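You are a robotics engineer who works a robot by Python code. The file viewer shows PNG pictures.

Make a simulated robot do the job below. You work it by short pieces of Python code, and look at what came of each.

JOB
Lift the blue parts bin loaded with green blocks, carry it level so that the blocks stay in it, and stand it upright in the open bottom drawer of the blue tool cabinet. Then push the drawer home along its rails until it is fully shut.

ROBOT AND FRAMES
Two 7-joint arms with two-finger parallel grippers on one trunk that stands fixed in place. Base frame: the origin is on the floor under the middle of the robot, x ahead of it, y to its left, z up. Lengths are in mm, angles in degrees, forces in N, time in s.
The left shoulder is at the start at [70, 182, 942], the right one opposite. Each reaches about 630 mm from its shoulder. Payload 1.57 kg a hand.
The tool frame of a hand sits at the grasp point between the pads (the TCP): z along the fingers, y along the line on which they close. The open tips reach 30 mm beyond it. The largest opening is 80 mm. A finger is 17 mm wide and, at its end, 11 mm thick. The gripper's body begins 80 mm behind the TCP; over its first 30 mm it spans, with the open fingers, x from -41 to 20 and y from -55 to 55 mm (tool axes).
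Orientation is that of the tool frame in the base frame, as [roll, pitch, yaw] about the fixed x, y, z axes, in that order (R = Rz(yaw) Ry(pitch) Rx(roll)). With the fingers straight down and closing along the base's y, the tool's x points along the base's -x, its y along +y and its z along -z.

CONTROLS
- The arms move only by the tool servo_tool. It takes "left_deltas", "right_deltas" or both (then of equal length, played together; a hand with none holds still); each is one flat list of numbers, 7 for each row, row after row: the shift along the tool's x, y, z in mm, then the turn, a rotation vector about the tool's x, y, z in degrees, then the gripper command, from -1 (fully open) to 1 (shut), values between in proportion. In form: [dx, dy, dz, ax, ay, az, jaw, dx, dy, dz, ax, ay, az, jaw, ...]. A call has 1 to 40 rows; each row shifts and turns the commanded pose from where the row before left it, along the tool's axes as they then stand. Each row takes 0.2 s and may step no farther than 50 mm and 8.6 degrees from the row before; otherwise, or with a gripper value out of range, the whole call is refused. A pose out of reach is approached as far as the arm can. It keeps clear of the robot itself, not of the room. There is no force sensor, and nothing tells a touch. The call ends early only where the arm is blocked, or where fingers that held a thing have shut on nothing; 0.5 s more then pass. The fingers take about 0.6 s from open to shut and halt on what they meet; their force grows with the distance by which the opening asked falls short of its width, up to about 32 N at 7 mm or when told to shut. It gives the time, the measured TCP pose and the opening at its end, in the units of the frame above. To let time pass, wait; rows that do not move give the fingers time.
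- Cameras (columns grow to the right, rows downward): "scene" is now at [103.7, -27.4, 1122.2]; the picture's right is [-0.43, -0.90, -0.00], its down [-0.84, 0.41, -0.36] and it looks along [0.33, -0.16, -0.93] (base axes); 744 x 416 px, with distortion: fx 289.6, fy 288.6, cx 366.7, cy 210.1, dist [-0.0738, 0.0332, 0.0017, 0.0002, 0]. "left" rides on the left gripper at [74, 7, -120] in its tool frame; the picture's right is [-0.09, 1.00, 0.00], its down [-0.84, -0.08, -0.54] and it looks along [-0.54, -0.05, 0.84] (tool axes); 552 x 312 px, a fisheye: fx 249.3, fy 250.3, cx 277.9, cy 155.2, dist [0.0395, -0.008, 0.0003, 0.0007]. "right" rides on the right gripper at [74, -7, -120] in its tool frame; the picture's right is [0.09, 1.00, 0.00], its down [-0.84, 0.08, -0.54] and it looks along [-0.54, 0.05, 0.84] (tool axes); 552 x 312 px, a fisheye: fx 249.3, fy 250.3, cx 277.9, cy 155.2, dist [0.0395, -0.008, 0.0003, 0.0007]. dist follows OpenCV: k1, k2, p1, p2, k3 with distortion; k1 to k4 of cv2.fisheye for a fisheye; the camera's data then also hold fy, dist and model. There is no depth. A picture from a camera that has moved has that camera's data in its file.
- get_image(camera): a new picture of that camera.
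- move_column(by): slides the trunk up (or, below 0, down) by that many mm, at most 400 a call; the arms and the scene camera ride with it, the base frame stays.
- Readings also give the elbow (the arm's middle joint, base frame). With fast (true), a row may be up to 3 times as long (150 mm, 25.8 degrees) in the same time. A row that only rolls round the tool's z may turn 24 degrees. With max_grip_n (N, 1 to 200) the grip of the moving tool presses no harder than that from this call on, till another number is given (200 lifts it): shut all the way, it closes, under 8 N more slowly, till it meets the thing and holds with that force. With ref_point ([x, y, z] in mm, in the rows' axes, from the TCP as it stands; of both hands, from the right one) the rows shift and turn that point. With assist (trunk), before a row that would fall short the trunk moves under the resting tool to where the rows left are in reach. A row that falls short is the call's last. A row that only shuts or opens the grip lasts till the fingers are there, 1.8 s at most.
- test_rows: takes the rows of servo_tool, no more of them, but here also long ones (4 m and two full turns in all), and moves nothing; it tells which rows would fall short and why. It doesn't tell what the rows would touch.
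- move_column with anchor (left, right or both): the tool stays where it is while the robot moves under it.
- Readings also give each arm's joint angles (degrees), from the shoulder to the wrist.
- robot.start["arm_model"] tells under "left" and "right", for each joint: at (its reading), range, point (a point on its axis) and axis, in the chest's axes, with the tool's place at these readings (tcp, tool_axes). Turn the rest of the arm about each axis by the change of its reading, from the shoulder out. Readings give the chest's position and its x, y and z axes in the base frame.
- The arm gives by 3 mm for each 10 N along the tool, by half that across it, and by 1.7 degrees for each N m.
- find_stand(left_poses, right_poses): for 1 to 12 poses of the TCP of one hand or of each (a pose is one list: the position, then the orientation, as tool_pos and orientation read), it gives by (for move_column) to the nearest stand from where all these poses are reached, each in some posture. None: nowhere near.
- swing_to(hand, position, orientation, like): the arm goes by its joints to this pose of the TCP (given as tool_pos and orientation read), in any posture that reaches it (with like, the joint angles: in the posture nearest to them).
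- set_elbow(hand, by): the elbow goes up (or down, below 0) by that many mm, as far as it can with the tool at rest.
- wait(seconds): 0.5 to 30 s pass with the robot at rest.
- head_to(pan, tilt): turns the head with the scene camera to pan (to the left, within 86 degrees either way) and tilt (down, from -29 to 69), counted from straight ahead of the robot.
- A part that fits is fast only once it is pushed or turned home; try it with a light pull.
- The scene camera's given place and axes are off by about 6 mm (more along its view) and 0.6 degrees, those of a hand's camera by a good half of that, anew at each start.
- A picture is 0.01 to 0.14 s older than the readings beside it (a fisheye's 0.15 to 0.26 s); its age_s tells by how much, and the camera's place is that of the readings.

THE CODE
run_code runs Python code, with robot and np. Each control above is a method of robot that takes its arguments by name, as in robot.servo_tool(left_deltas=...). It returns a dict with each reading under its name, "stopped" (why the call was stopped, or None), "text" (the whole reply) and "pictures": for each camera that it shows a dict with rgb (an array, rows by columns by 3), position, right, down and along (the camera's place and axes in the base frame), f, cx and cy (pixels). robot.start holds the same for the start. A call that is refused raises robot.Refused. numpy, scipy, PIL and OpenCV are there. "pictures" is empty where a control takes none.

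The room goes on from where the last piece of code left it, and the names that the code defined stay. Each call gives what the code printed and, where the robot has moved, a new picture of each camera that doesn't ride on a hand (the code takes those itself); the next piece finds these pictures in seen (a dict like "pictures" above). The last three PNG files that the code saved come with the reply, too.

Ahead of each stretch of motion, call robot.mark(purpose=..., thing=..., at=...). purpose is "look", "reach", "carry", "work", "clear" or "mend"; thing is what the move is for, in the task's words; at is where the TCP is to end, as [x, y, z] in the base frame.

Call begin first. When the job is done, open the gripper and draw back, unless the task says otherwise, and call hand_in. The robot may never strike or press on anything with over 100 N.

Request:
begin()

```text
The code runs in /workdir/runs/start0.
t: 0.0
left_tool_pos: [224.9, -30.7, 566.0]
left_orientation: [179.9, 0.0, -180.0]
left_gripper_width: 80.1
left_joint angles: [9.3, -7.0, -55.9, 97.6, 4.0, -108.5, 57.4]
left_elbow: [115.7, 134.8, 732.3]
right_tool_pos: [280.3, -353.3, 592.7]
right_orientation: [-180.0, -0.1, -179.9]
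right_gripper_width: 80.0
right_joint angles: [-6.8, 56.4, -0.2, 100.4, 55.7, -88.9, 8.6]
right_elbow: [79.1, -360.4, 820.9]
trunk travel left (down, up): [-580.0, 360.0]
chest position: [0.8, -1.2, 942.4]
chest axes: [[1.0, 0.0, -0.0013], [0.0, 1.0, 0.002], [0.0013, -0.002, 1.0]]
head pan, tilt: [-25.7, 68.8]
at 0 s; pictures: scene
```

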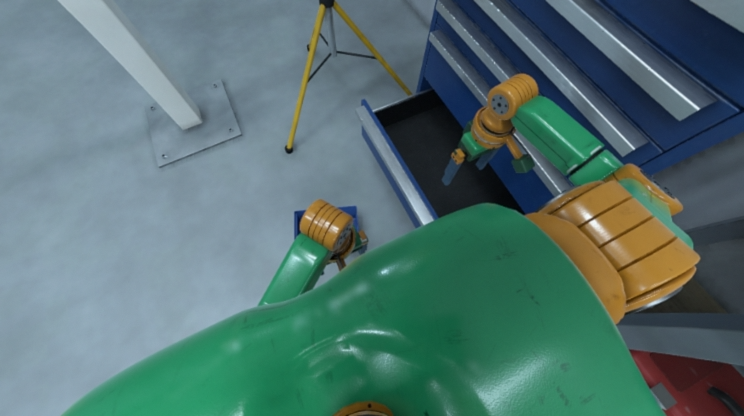

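```python
from PIL import Image
import cv2, json
print({k:v for k,v in robot.start.items() if k not in ('pictures','text')})
def sv(p,name,s=2):
    im=Image.fromarray(p['rgb']); im=im.resize((im.width*s,im.height*s),Image.LANCZOS); im.save(name)
P0={}
for c in ['scene','left','right']:
    r=robot.get_image(camera=c)
    p=r['pictures'][c]; P0[c]=p
    print(c,{k:v for k,v in p.items() if k!='rgb'})
    sv(p,c+'.png')
```

```text
{'stopped': None, 't': 0.0, 'left_tool_pos': [224.9, -30.7, 566.0], 'left_orientation': [179.9, 0.0, -180.0], 'left_gripper_width': 80.1, 'left_joint angles': [9.3, -7.0, -55.9, 97.6, 4.0, -108.5, 57.4], 'left_elbow': [115.7, 134.8, 732.3], 'right_tool_pos': [280.3, -353.3, 592.7], 'right_orientation': [-180.0, -0.1, -179.9], 'right_gripper_width': 80.0, 'right_joint angles': [-6.8, 56.4, -0.2, 100.4, 55.7, -88.9, 8.6], 'right_elbow': [79.1, -360.4, 820.9], 'trunk travel left (down, up)': [-580.0, 360.0], 'chest position': [0.8, -1.2, 942.4], 'chest axes': [[1.0, 0.0, -0.0013], [0.0, 1.0, 0.002], [0.0013, -0.002, 1.0]], 'head pan, tilt': [-25.7, 68.8], 'arm_model': {'left': {'at': [9.26, -7.02, -55.94, 97.58, 4.0, -108.52, 57.43], 'range': [[-66.0, 170.0], [-23.0, 147.0], [-147.0, 147.0], [2.0, 144.0], [-164.0, 164.0], [-115.0, 115.0], [-172.0, 172.0]], 'point': [[68.8, 131.6, -0.4], [68.8, 183.9, -0.5], [79.3, 175.7, -64.6], [116.0, 138.4, -210.0], [154.0, 81.7, -210.5], [224.0, -27.8, -166.7], [224.0, -27.9, -221.7]], 'axis': [[0.0, -1.0, 0.002], [0.9868, 0.0003, 0.1622], [-0.161, 0.1241, 0.9791], [-0.8286, -0.5559, -0.0658], [-0.5102, 0.7983, -0.3199], [-0.8427, -0.5384, 0.0003], [-0.0011, 0.0022, 1.0]], 'slides': [False, False, False, False, False, False, False], 'tcp': [224.2, -28.2, -376.7], 'tool_axes': [[-1.0, -0.0002, -0.0011], [-0.0002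, 1.0, -0.0022], [0.0011, -0.0022, -1.0]]}, 'right': {'at': [-6.78, 56.42, -0.15, 100.38, 55.66, -88.93, 8.6], 'range': [[-66.0, 170.0], [-23.0, 147.0], [-147.0, 147.0], [2.0, 144.0], [-164.0, 164.0], [-115.0, 115.0], [-172.0, 172.0]], 'point': [[68.8, -127.9, 0.1], [68.8, -180.2, 0.2], [64.6, -234.8, -35.6], [76.9, -362.3, -122.0], [143.3, -370.9, -135.8], [278.7, -350.2, -138.3], [278.8, -350.4, -193.3]], 'axis': [[0.0, -1.0, 0.002], [-0.9932, 0.0002, 0.1167], [-0.0646, -0.8342, -0.5477], [0.0999, -0.5515, 0.8282], [0.9883, 0.1515, -0.0183], [0.1516, -0.9884, 0.0046], [0.0011, -0.0045, -1.0]], 'slides': [False, False, False, False, False, False, False], 'tcp': [279.0, -351.1, -348.3], 'tool_axes': [[-1.0, -0.0021, -0.0011], [-0.0021, 1.0, -0.0045], [0.0011, -0.0045, -1.0]]}}}
scene {'position': array([ 103.7,  -27.4, 1122.2]), 'right': array([-0.434 , -0.9009, -0.0012]), 'down': array([-0.8402,  0.4052, -0.3605]), 'along': array([ 0.3253, -0.1554, -0.9328]), 'f': 289.6, 'cx': 366.7, 'cy': 210.1, 'fy': 288.6, 'dist': array([-0.0738,  0.0332,  0.0017,  0.0002,  0.    ]), 'model': 'radial', 'age_s': 0.037}
left {'position': array([151.5, -24.6, 686.6]), 'right': array([0.0922, 0.9958, 0.0019]), 'down': array([ 0.8375, -0.0787,  0.5407]), 'along': array([ 0.5386, -0.0483, -0.8412]), 'f': 249.3, 'cx': 277.9, 'cy': 155.2, 'fy': 250.3, 'dist': array([ 0.0395, -0.008 ,  0.0003,  0.0007]), 'model': 'fisheye', 'age_s': 0.238}
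right {'position': array([ 207.9, -360.3,  713.4]), 'right': array([-9.420e-02,  9.956e-01, -6.000e-04]), 'down': array([0.8377, 0.0796, 0.5402]), 'along': array([ 0.5379,  0.0504, -0.8415]), 'f': 249.3, 'cx': 277.9, 'cy': 155.2, 'fy': 250.3, 'dist': array([ 0.0395, -0.008 ,  0.0003,  0.0007]), 'model': 'fisheye', 'age_s': 0.175}
at 0 s; pictures: scene.png, left.png, right.png
```

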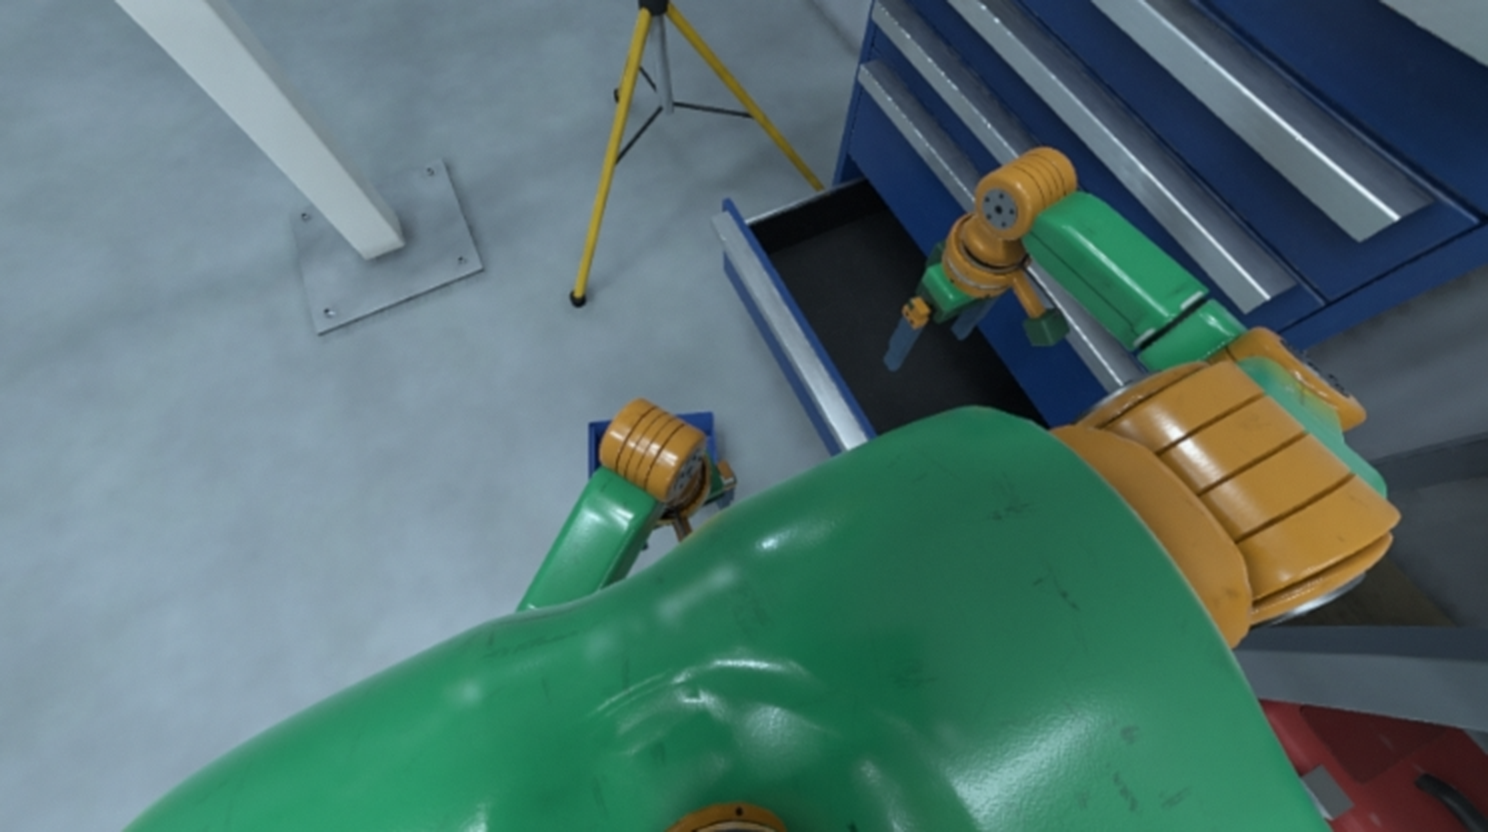

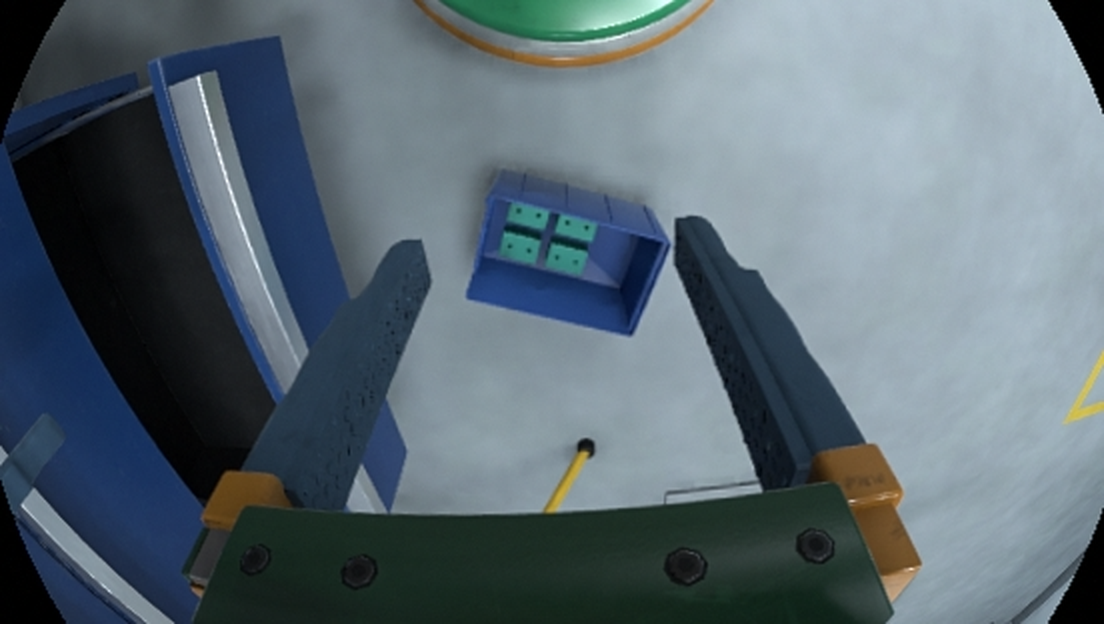

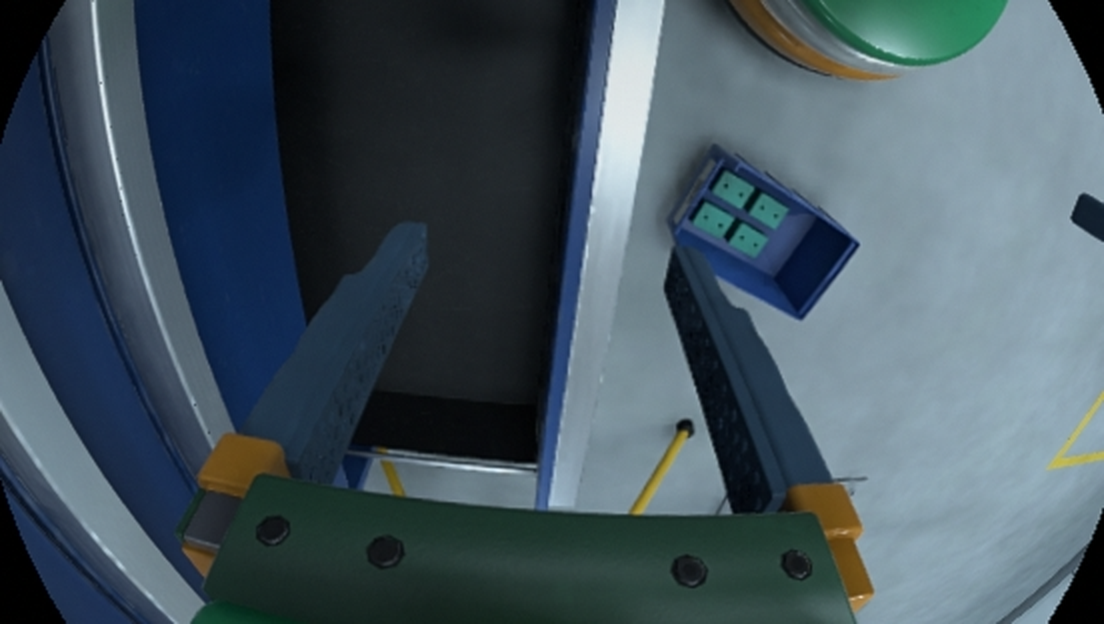

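```python
def K(p): return np.array([[p['f'],0,p['cx']],[0,p['fy'],p['cy']],[0,0,1.]])
def Rc(p): return np.array([p['right'],p['down'],p['along']]).T
def ray(p,u,v):
    pt=np.array([[[u,v]]],float)
    if p['model']=='fisheye': n=cv2.fisheye.undistortPoints(pt,K(p),np.array(p['dist'],float))
    else: n=cv2.undistortPoints(pt,K(p),np.array(p['dist'],float))
    d=Rc(p)@np.array([n[0,0,0],n[0,0,1],1]); return np.array(p['position'],float),d/np.linalg.norm(d)
def proj(p,X):
    X=np.atleast_2d(np.array(X,float)); c=(X-p['position'])@Rc(p)
    if p['model']=='fisheye':
        r=np.hypot(c[:,0],c[:,1]); th=np.arctan2(r,c[:,2]); k=p['dist']
        td=th*(1+k[0]*th**2+k[1]*th**4+k[2]*th**6+k[3]*th**8)
        return np.c_[p['cx']+p['f']*td*c[:,0]/r,p['cy']+p['fy']*td*c[:,1]/r]
    return cv2.projectPoints(c.reshape(-1,1,3),np.zeros(3),np.zeros(3),K(p),np.array(p['dist'],float))[0].reshape(-1,2)
def tri(obs):
    A=np.zeros((3,3));b=np.zeros(3);rs=[]
    for p,u,v in obs:
        o,d=ray(p,u,v);M=np.eye(3)-np.outer(d,d);A+=M;b+=M@o;rs.append((o,M))
    X=np.linalg.solve(A,b); return X.round(1),[round(float(np.linalg.norm(M@(X-o))),1) for o,M in rs]
def onz(p,u,v,z):
    o,d=ray(p,u,v); return (o+d*(z-o[2])/d[2]).round(1)
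from PIL import ImageDraw
def crop(p,box,name,s=6,g=1.0,step=10,pts=None):
    x0,y0,x1,y1=box
    a=(255*(p['rgb'][y0:y1,x0:x1]/255.)**g).astype(np.uint8)
    im=Image.fromarray(a).resize(((x1-x0)*s,(y1-y0)*s),Image.BICUBIC); d=ImageDraw.Draw(im)
    for x in range(-(-x0//step)*step,x1,step):
        X=(x-x0+.5)*s; d.line([X,0,X,8],fill='red'); d.text((X+2,8),str(x),fill='yellow')
        for y in range(-(-y0//step)*step,y1,step):
            Y=(y-y0+.5)*s; d.point([X,Y],fill='red')
    for y in range(-(-y0//step)*step,y1,step):
        Y=(y-y0+.5)*s; d.line([0,Y,8,Y],fill='red'); d.text((10,Y-4),str(y),fill='yellow')
    if pts is not None:
        for L in pts:
            q=(proj(p,L)-[x0,y0]+.5)*s
            if len(q)>1: d.line([tuple(t) for t in q],fill='red')
            else: d.ellipse([q[0,0]-3,q[0,1]-3,q[0,0]+3,q[0,1]+3],outline='red')
    im.save(name)
crop(P0['left'],(220,70,350,180),'a.png',8,0.8)
crop(P0['right'],(320,60,450,170),'b.png',8,0.8)
crop(P0['scene'],(280,180,390,280),'c.png',8,0.8)
```

```text
at 0 s; pictures: a.png, b.png, c.png
```

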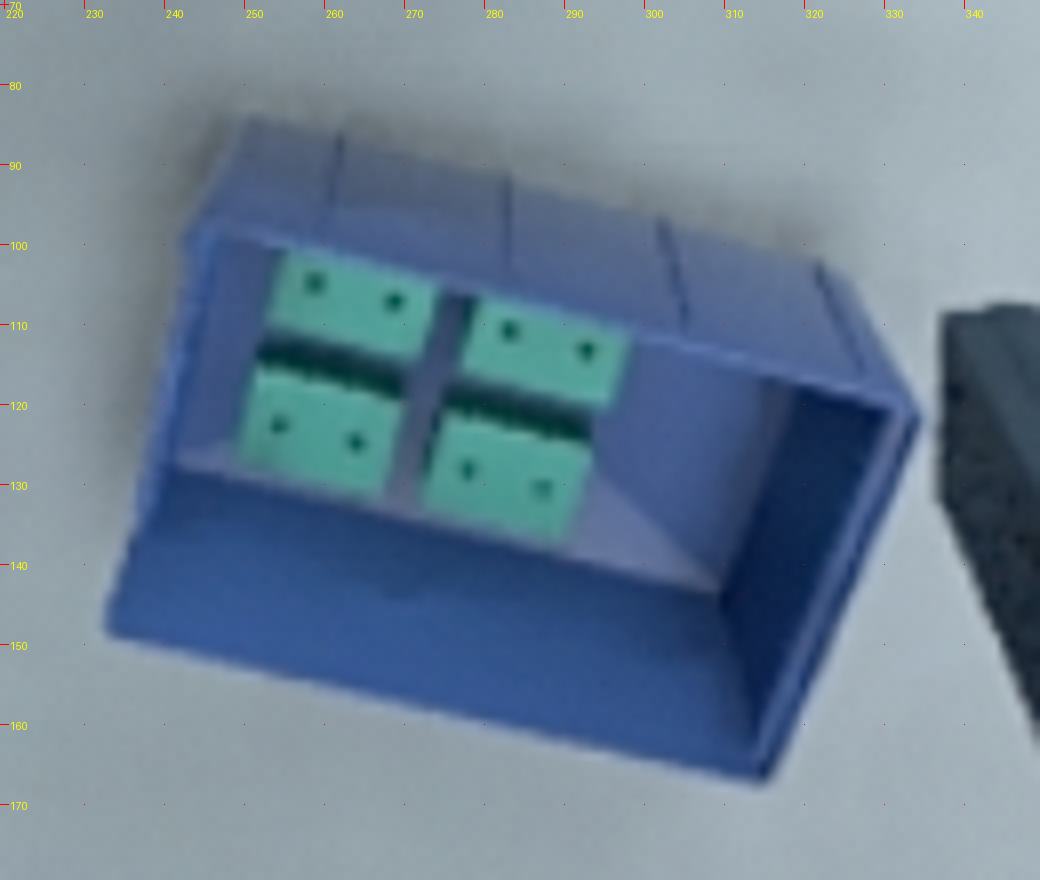

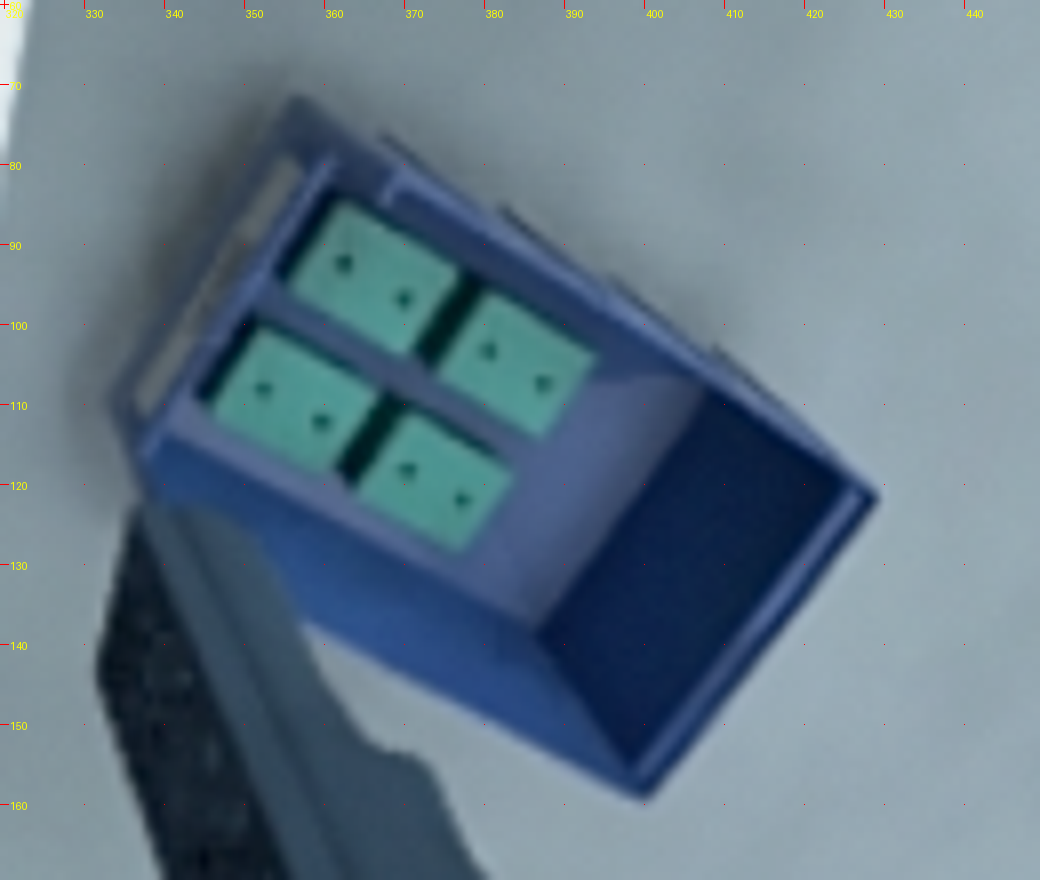

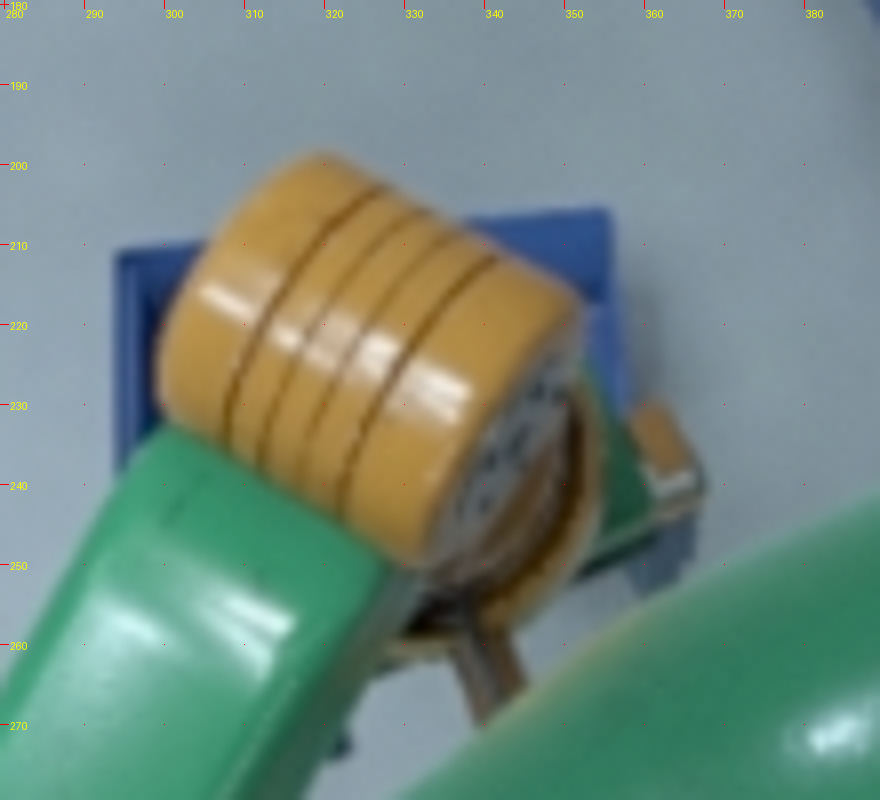

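```python
L,R_,S=P0['left'],P0['right'],P0['scene']
print('back near top',tri([(L,334.5,121.5),(R_,429,121.5)]))
print('back far top',tri([(L,315.5,167.8),(R_,400,159.8),(S,293.8,211)]))
print('front near top',tri([(L,243,97.5),(R_,368.5,80.5)]))
print('front far top',tri([(L,232.5,148.5),(S,355.8,205.5)]))
print('front near bottom',tri([(L,250,84),(R_,356,71)]),onz(L,250,84,0),onz(R_,356,71,0))
print('back near bottom',onz(L,325,103,0))
print('front far bottom',onz(R_,333,109,0))
print('inner far back bottom',tri([(L,309.5,143.5),(R_,386.5,138.5)]))
for a,b in [((258.8,104.7),(362.5,92.3)),((268.7,107),(370,96.8)),((283.1,110.8),(380.6,103.2)),((292.7,113.2),(387.4,107.4)),((254.3,122.5),(352.3,108)),((264,124.7),(359.6,112)),((278,128),(370.4,118.2)),((287.3,130.4),(377.3,121.9))]:
    print(tri([(L,*a),(R_,*b)]))
crop(L,(0,0,230,290),'a.png',4,0.55,20)
crop(R_,(0,0,350,280),'b.png',4,0.5,20)
crop(S,(340,0,700,240),'c.png',4,0.6,20)
```

```text
back near top (array([423.9,  93.4, 130.7]), [1.9, 1.9])
back far top (array([565.2,  48. , 123.9]), [4.3, 1.0, 3.4])
front near top (array([ 341.2, -123.4,  129.9]), [1.1, 1.1])
front far top (array([ 481.6, -169.8,  126.3]), [6.0, 6.0])
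front near bottom (array([ 345.8, -119.3,    8.1]), [2.2, 2.2]) [ 345.9 -120.7    0. ] [ 349.6 -116.     0. ]
back near bottom [422.6  91.1   0. ]
front far bottom [ 478.5 -163.1    0. ]
inner far back bottom (array([550.8,  39.8,  14.3]), [2.4, 2.4])
(array([397.3, -98.3,  43.2]), [2.3, 2.3])
(array([407.2, -71.9,  42.9]), [2.6, 2.6])
(array([421.8, -33.3,  43.6]), [2.4, 2.4])
(array([431.6,  -7.1,  43.5]), [2.5, 2.5])
(array([ 449.5, -118.1,   43.2]), [2.1, 2.1])
(array([460.1, -91.6,  41. ]), [1.9, 1.9])
(array([474.5, -52.4,  42.1]), [2.5, 2.5])
(array([483.9, -26.3,  42.8]), [2.1, 2.1])
at 0 s; pictures: a.png, b.png, c.png
```

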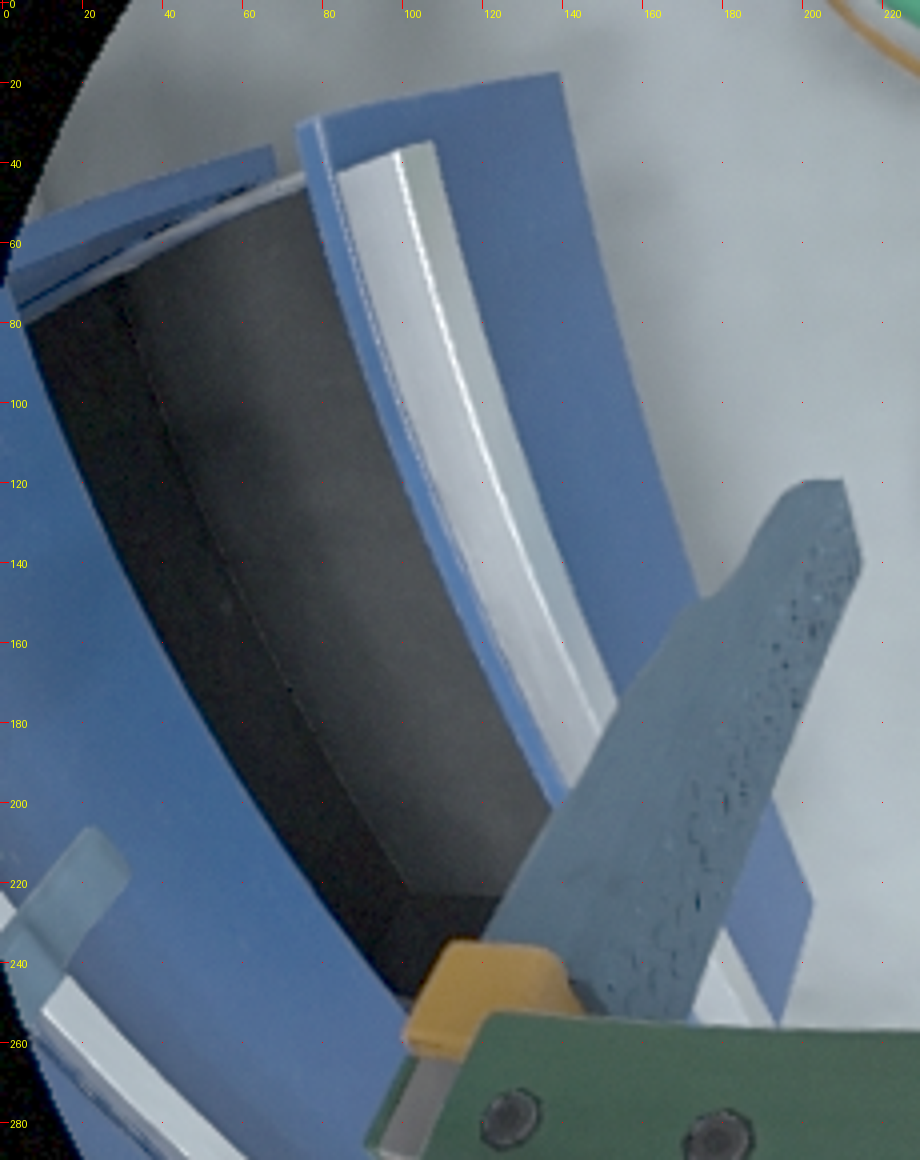

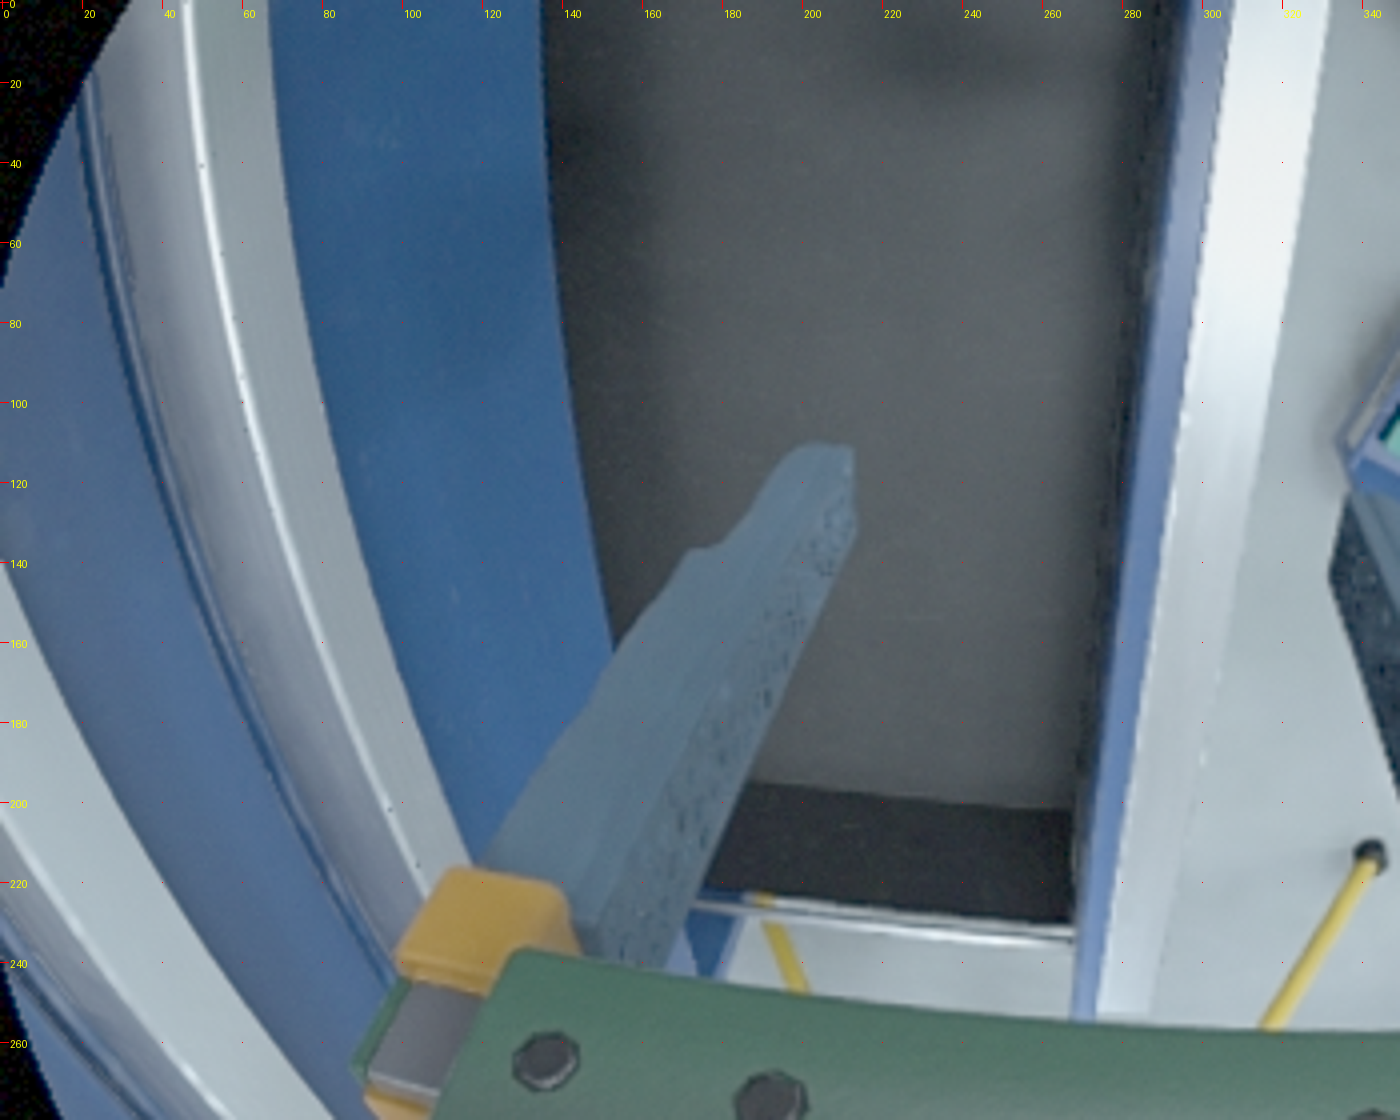

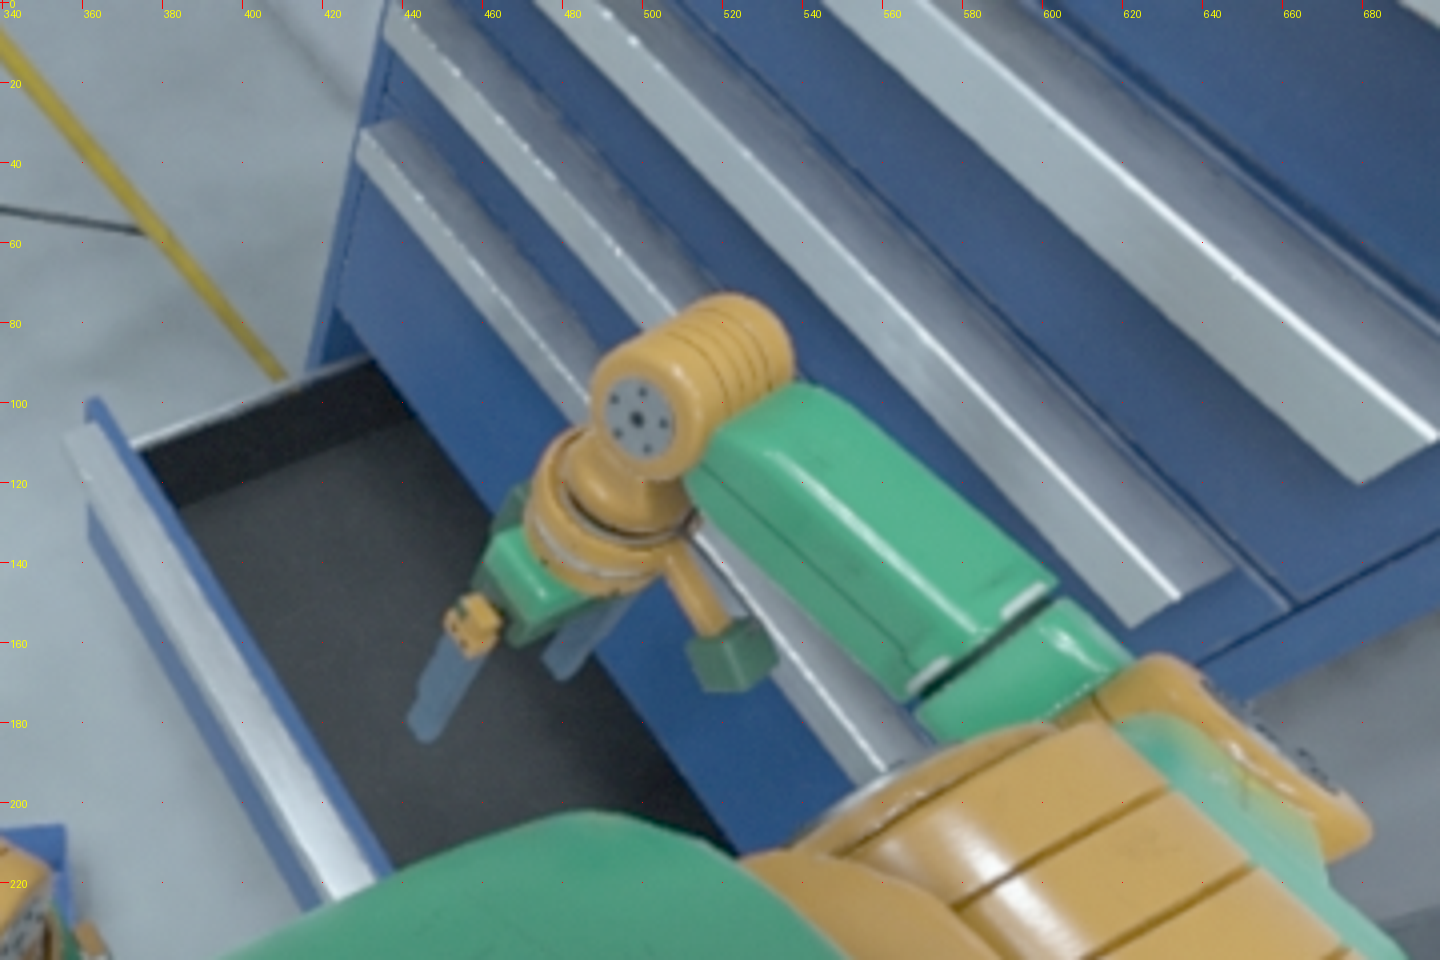

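```python
def plane(p,pts):
    D=np.array([ray(p,*q)[1] for q in pts]); n=np.linalg.svd(D)[2][-1]; return n,n@p['position']
def line(obs,xs=(100,400,700),ax=0):
    pl=[plane(p,q) for p,q in obs]; N=np.array([a for a,b in pl]); c=np.array([b for a,b in pl]); o=[i for i in range(3) if i!=ax]
    out=[]
    for x in xs:
        s=np.linalg.lstsq(N[:,o],c-N[:,ax]*x,rcond=None)[0]; X=np.zeros(3); X[ax]=x; X[o]=s; out.append((X.round(1).tolist(),(N@X-c).round(1).tolist()))
    return out
print('front top inner',line([(L,[(73.5,31),(83,70),(100,120),(119,165),(137.5,202)]),(R_,[(296,2),(286,80),(278,160),(268,240)])]))
print('front top outer',line([(L,[(79,29),(88.5,70),(104,118),(140,198)]),(R_,[(307,2),(296,100),(285,170),(274,250)])]))
print('handle top outer',line([(L,[(99,37.5),(109,80),(131,140),(150,184)]),(R_,[(331.5,2),(318,100),(302,180),(287,250)])]))
print('upper drawer bottom edge',line([(L,[(6,81),(28,135),(60,195),(99,250)]),(R_,[(135,2),(137,60),(143,110),(152.5,160)]),(S,[(424,77),(461,122),(521,211)])]))
print('upper drawer bottom edge',line([(L,[(6,81),(28,135),(60,195),(99,250)]),(R_,[(135,2),(137,60),(143,110),(152.5,160)])]))
print('2nd handle top outer',line([(L,[(11,253),(46,288)]),(R_,[(46.5,2),(50,40),(64,112),(96,202)])]))
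print('2nd handle top outer',line([(S,[(430,33),(480,96),(560,192)]),(R_,[(46.5,2),(50,40),(64,112),(96,202)])]))
print('front far bottom',tri([(L,202.5,225),(S,361.5,134)]))
print('floor far edge',line([(L,[(103,223),(124,223.5)]),(R_,[(187,195),(267,202)]),(S,[(384,127),(443,103)])],(-300,-450),1))
print('side top far edge',line([(R_,[(174,226),(267,234)]),(S,[(372,111),(431,89)])],(-300,-450),1))
print('tripod foot',tri([(L,293,223.5),(R_,342,213.5),(S,288.7,149)]))
```

```text
front top inner [([100.0, -337.5, 352.4], [-0.0, 0.0]), ([400.0, -338.6, 355.7], [0.0, -0.0]), ([700.0, -339.7, 359.0], [0.0, -0.0])]
front top outer [([100.0, -322.2, 355.8], [0.0, 0.0]), ([400.0, -323.0, 360.7], [0.0, 0.0]), ([700.0, -323.8, 365.6], [0.0, 0.0])]
handle top outer [([100.0, -288.2, 354.4], [-0.0, 0.0]), ([400.0, -289.3, 354.1], [-0.0, 0.0]), ([700.0, -290.3, 353.9], [0.0, 0.0])]
upper drawer bottom edge [([100.0, -560.9, 361.0], [1.0, -5.4, -6.3]), ([400.0, -561.5, 363.2], [0.9, -5.1, -6.0]), ([700.0, -562.1, 365.5], [0.9, -4.9, -5.7])]
upper drawer bottom edge [([100.0, -569.6, 356.8], [-0.0, 0.0]), ([400.0, -569.8, 359.3], [0.0, 0.0]), ([700.0, -570.0, 361.7], [-0.0, 0.0])]
2nd handle top outer [([100.0, -533.4, 559.2], [0.0, -0.0]), ([400.0, -534.5, 559.1], [0.0, -0.0]), ([700.0, -535.7, 559.1], [-0.0, 0.0])]
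2nd handle top outer [([100.0, -478.8, 607.7], [-0.0, 0.0]), ([400.0, -460.2, 625.2], [-0.0, 0.0]), ([700.0, -441.6, 642.7], [-0.0, 0.0])]
front far bottom (array([ 737.3, -317. ,  161.4]), [8.0, 8.0])
floor far edge [([746.2, -300.0, 140.8], [2.1, -2.8, 0.7]), ([747.7, -450.0, 141.5], [1.4, -1.9, 0.5])]
side top far edge [([742.2, -300.0, 275.2], [0.0, 0.0]), ([734.2, -450.0, 285.1], [0.0, 0.0])]
tripod foot (array([914.5, -28.6,  10. ]), [4.4, 0.7, 4.9])
at 0 s; pictures: none, as the robot has not moved
```

```python
def onax(p,u,v,val,ax):
    o,d=ray(p,u,v); return (o+d*(val-o[ax])/d[ax]).round(1)
for n,q in dict(topnear=(79,28.5),botnear=(139,17.5),botfar=(202.5,225),botmid=(160,105)).items(): print(n,onax(L,*q,-322.5,1))
print('handle',onax(L,99,37,-289,1),onax(L,107.5,34.5,-289,1),onax(L,153,174,-289,1))
print('S top far',onax(S,361,99,357,2),onax(S,364,98,357,2),onax(S,355.5,107,354,2))
for z in (140,160,175): print('back edge',z,onz(L,103,223,z),onz(L,57,143,z),onz(L,29,75,z),'far edge',onz(R_,187,195,z),onz(R_,267,202,z),onz(S,384,127,z),onz(S,443,103,z))
print('side near top',onz(L,74,45,280),onz(L,32,67,280))
print('cab near bottom',onax(L,67.5,36,-570,1))
print('base',onz(L,281,33,20))
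from scipy.spatial.transform import Rotation as Rot, Slerp
def ori(Rm): return Rot.from_matrix(Rm).as_euler('xyz',degrees=True).round(2).tolist()
def mat(o): return Rot.from_euler('xyz',o,degrees=True).as_matrix()
def down(yaw): return mat([180,0,180+yaw])
for ps in ([[375,-35,95]+ori(down(70))],[[375,-35,485]+ori(down(70))],[[320,-380,485]+ori(down(0))],[[320,-420,250]+ori(down(0))],[[320,-380,485]+ori(down(0)),[320,-420,250]+ori(down(0))],[[375,-35,95]+ori(down(70)),[320,-380,485]+ori(down(0)),[320,-420,250]+ori(down(0))]):
    print(ps,robot.find_stand(right_poses=ps)['text'])
```

```text
topnear [ 110.3 -322.5  353.9]
botnear [ 111.1 -322.5  155.6]
botfar [ 730.5 -322.5  162.9]
botmid [ 321.1 -322.5  159.5]
handle [ 134.5 -289.   351.4] [ 134.2 -289.   328.5] [ 398.8 -289.   331.9]
S top far [ 742.6 -312.7  357. ] [ 742.1 -323.7  357. ] [ 721.8 -282.5  354. ]
back edge 140 [ 754.7 -778.8  140. ] [ 385.8 -778.2  140. ] [ 144.4 -780.7  140. ] far edge [ 752.7 -602.5  140. ] [ 751.1 -343.7  140. ] [ 747.6 -415.4  140. ] [ 752.1 -704.3  140. ]
back edge 160 [ 732.6 -751.2  160. ] [ 377.2 -750.6  160. ] [ 144.6 -753.   160. ] far edge [ 733.7 -594.   160. ] [ 732.1 -344.3  160. ] [ 734.5 -407.5  160. ] [ 738.9 -690.5  160. ]
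back edge 175 [ 716.  -730.5  175. ] [ 370.8 -729.9  175. ] [ 144.8 -732.2  175. ] far edge [ 719.5 -587.7  175. ] [ 717.9 -344.7  175. ] [ 724.7 -401.6  175. ] [ 729.  -680.2  175. ]
side near top [ 127.5 -412.5  280. ] [ 132.5 -565.5  280. ]
cab near bottom [  88.6 -570.   131. ]
base [210.5 -20.8  20. ]
[[375, -35, 95, 180.0, 0.0, -110.0]] by: -500.0
[[375, -35, 485, 180.0, 0.0, -110.0]] by: -200.0
[[320, -380, 485, 180.0, 0.0, 180.0]] by: -200.0
[[320, -420, 250, 180.0, 0.0, 180.0]] by: -500.0
[[320, -380, 485, 180.0, 0.0, 180.0], [320, -420, 250, 180.0, 0.0, 180.0]] by: -400.0
[[375, -35, 95, 180.0, 0.0, -110.0], [320, -380, 485, 180.0, 0.0, 180.0], [320, -420, 250, 180.0, 0.0, 180.0]] by: None
at 0 s; pictures: scene
```

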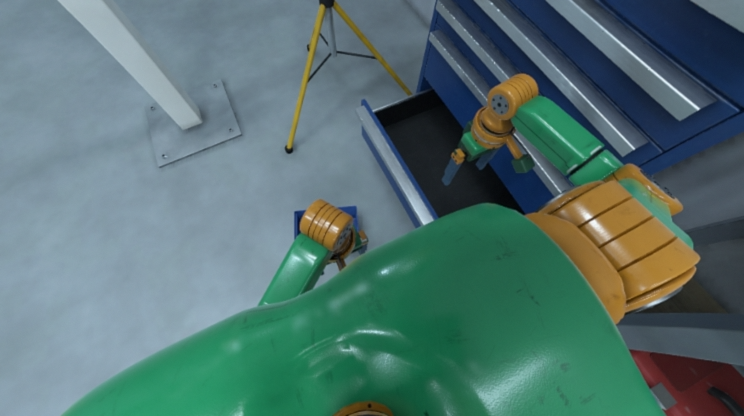

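```python
from scipy.optimize import least_squares
AM=robot.start['arm_model']
def fk(side,q,cz):
    m=AM[side]; Rm=np.eye(3); t=np.zeros(3); pts=[]
    for i in range(7):
        p=np.array(m['point'][i]); a=np.array(m['axis'][i]); a=a/np.linalg.norm(a)
        pts.append(Rm@p+t)
        Ri=Rot.from_rotvec(a*np.radians(q[i]-m['at'][i])).as_matrix()
        t=t+Rm@(p-Ri@p); Rm=Rm@Ri
    off=np.array([0.8,-1.2,cz])
    return Rm@np.array(m['tcp'])+t+off, Rm@np.array(m['tool_axes']).T, np.array(pts)+off
def ik(side,pos,Rm,cz,q0,w=0.01):
    rg=np.array(AM[side]['range'])
    def f(q):
        p,Rr,_=fk(side,q,cz); return np.r_[p-pos,200*Rot.from_matrix(Rr@Rm.T).as_rotvec(),w*(q-q0)]
    s=least_squares(f,np.clip(q0,rg[:,0]+1,rg[:,1]-1),bounds=(rg[:,0],rg[:,1]))
    return s.x,np.linalg.norm(s.fun[:6])
q=np.array(AM['right']['at'])
for pos,yaw,cz in [((330,-200,610),35,942),((375,-35,640),70,942),((375,-35,190),70,492),((375,-35,95),70,492),((375,-35,200),70,492),((375,-35,300),70,492),((375,-35,485),70,660),((360,-200,485),35,660),((330,-380,485),0,660),((330,-400,380),0,660),((330,-410,275),0,660)]:
    q,e=ik('right',np.array(pos),down(yaw),cz,q); print(pos,yaw,cz,q.round(0),round(e,1),'elbow',fk('right',q,cz)[2][3].round(0))
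q=np.array(AM['left']['at'])
for pos,yaw,cz in [((225,100,590),0,942),((230,260,620),0,942)]:
    q,e=ik('left',np.array(pos),down(yaw),cz,q); print(pos,yaw,cz,q.round(0),round(e,1),'elbow',fk('left',q,cz)[2][3].round(0))
```

```text
(330, -200, 610) 35 942 [  22.   35.  -29.  106.   43. -106.   -1.] 0.0 elbow [ 158. -299.  779.]
(375, -35, 640) 70 942 [  47.    4.  -49.   80.   38. -108.  -19.] 0.0 elbow [ 240. -179.  803.]
(375, -35, 190) 70 492 [  47.    4.  -49.   80.   38. -108.  -19.] 0.0 elbow [ 240. -179.  353.]
(375, -35, 95) 70 492 [ 41.   1. -54.  59.  33. -87. -26.] 0.0 elbow [ 223. -166.  336.]
(375, -35, 200) 70 492 [  48.    4.  -49.   81.   39. -110.  -19.] 0.0 elbow [ 242. -179.  357.]
(375, -35, 300) 70 492 [  71.    9.  -59.   85.   67. -115.   -4.] 0.0 elbow [ 280. -197.  433.]
(375, -35, 485) 70 660 [  75.    9.  -60.   85.   72. -115.   -3.] 0.0 elbow [ 284. -198.  616.]
(360, -200, 485) 35 660 [  68.   47.  -51.  104.   80. -115.   16.] 0.0 elbow [ 226. -328.  613.]
(330, -380, 485) 0 660 [  62.   77.  -48.   90.   84. -105.   10.] 0.0 elbow [ 134. -391.  644.]
(330, -400, 380) 0 660 [ 47.  76. -55.  82.  82. -82.   3.] 0.0 elbow [ 130. -389.  622.]
(330, -410, 275) 0 660 [ 38.  62. -58.  59.  79. -65.  -7.] 0.0 elbow [ 153. -365.  574.]
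(225, 100, 590) 0 942 [   4.   21.  -42.  128.   20. -115.   52.] 0.0 elbow [101. 247. 734.]
(230, 260, 620) 0 942 [ -16.   42.    5.  133.   44. -109.   25.] 0.0 elbow [ 46. 329. 780.]
at 0 s; pictures: none, as the robot has not moved
```

```python
from scipy.interpolate import CubicSpline, PchipInterpolator
ST=dict(robot.start)
def upd(r,show=True):
    for k,v in r.items():
        if k not in('pictures','text'): ST[k]=v
    if show:
        print('stopped:',r.get('stopped'),'t',r.get('t'))
        for k in ['right_tool_pos','right_orientation','right_gripper_width','right_joint angles','right_elbow','left_tool_pos','chest position']: print('  ',k,ST[k])
    return r
def pose(side): return np.array(ST[side+'_tool_pos'],float),mat(ST[side+'_orientation'])
def rows(side,wps,n,jaw,start=None,ease=True):
    p0,R0=start or pose(side)
    Ps=np.array([p0]+[np.array(w[0],float) for w in wps]); Rs=Rot.from_matrix([R0]+[w[1] for w in wps])
    d=np.linalg.norm(np.diff(Ps,axis=0),axis=1); a=np.degrees((Rs[:-1].inv()*Rs[1:]).magnitude())
    s=np.r_[0,np.cumsum(np.hypot(d,3*a)+1e-6)]; s/=s[-1]
    sp=PchipInterpolator(s,Ps); rv=PchipInterpolator(s,(Rs*Rs[0].inv()).as_rotvec())
    t=np.arange(1,n+1)/n
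    if ease: t=(1-np.cos(np.pi*t))/2
    j=np.linspace(jaw[0],jaw[1],n+1)[1:] if isinstance(jaw,tuple) else np.full(n,jaw)
    out=[];p,Rm=p0,R0
    for ti,ji in zip(t,j):
        pn=sp(ti); Rn=Rot.from_rotvec(rv(ti)).as_matrix()@R0
        out+=list(Rm.T@(pn-p))+list(Rot.from_matrix(Rm.T@Rn).as_rotvec(degrees=True))+[ji]; p,Rm=pn,Rn
    A=np.array(out).reshape(-1,7); print(side,'max step',np.linalg.norm(A[:,:3],axis=1).max().round(1),np.linalg.norm(A[:,3:6],axis=1).max().round(1))
    return [float(x) for x in out]
rl=rows('left',[((250,110,590),down(0)),((255,260,620),down(0))],16,-1)
rr=rows('right',[((335,-200,610),down(33)),((380,-25,640),down(69))],16,(-1,-0.2))
print(robot.test_rows(left_deltas=rl,right_deltas=rr)['text'])
```

```text
left max step 28.9 0.0
right max step 33.8 6.7
every row is in reach
at 0 s; pictures: scene
```

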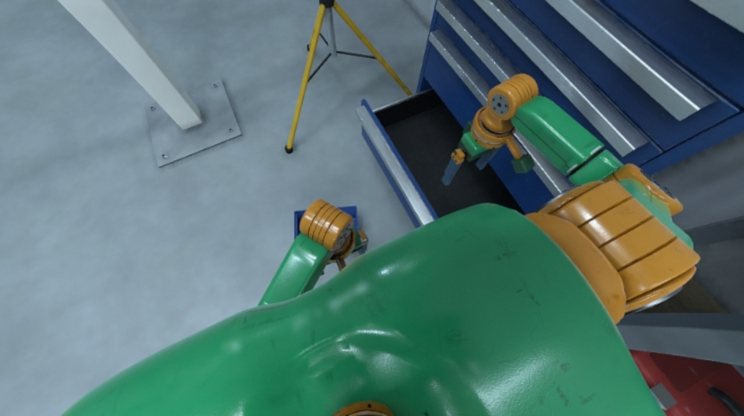

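```python
robot.mark(purpose='reach',thing='blue parts bin',at=[380,-25,95])
upd(robot.servo_tool(left_deltas=rl,right_deltas=rr))
def snap(cams=('scene','left','right')):
    return {c:robot.get_image(camera=c)['pictures'][c] for c in cams}
P1=snap()
for c in P1: sv(P1[c],c+'.png')
```

```text
stopped: None t 4.3
   right_tool_pos [378.5, -24.9, 640.0]
   right_orientation [-179.8, -0.1, -111.2]
   right_gripper_width 47.7
   right_joint angles [53.0, 4.9, -58.6, 77.0, 46.4, -103.0, -12.7]
   right_elbow [251.9, -181.1, 820.1]
   left_tool_pos [255.5, 260.2, 619.7]
   chest position [1.2, 1.0, 942.4]
at 4 s; pictures: scene, scene.png, left.png, right.png
```

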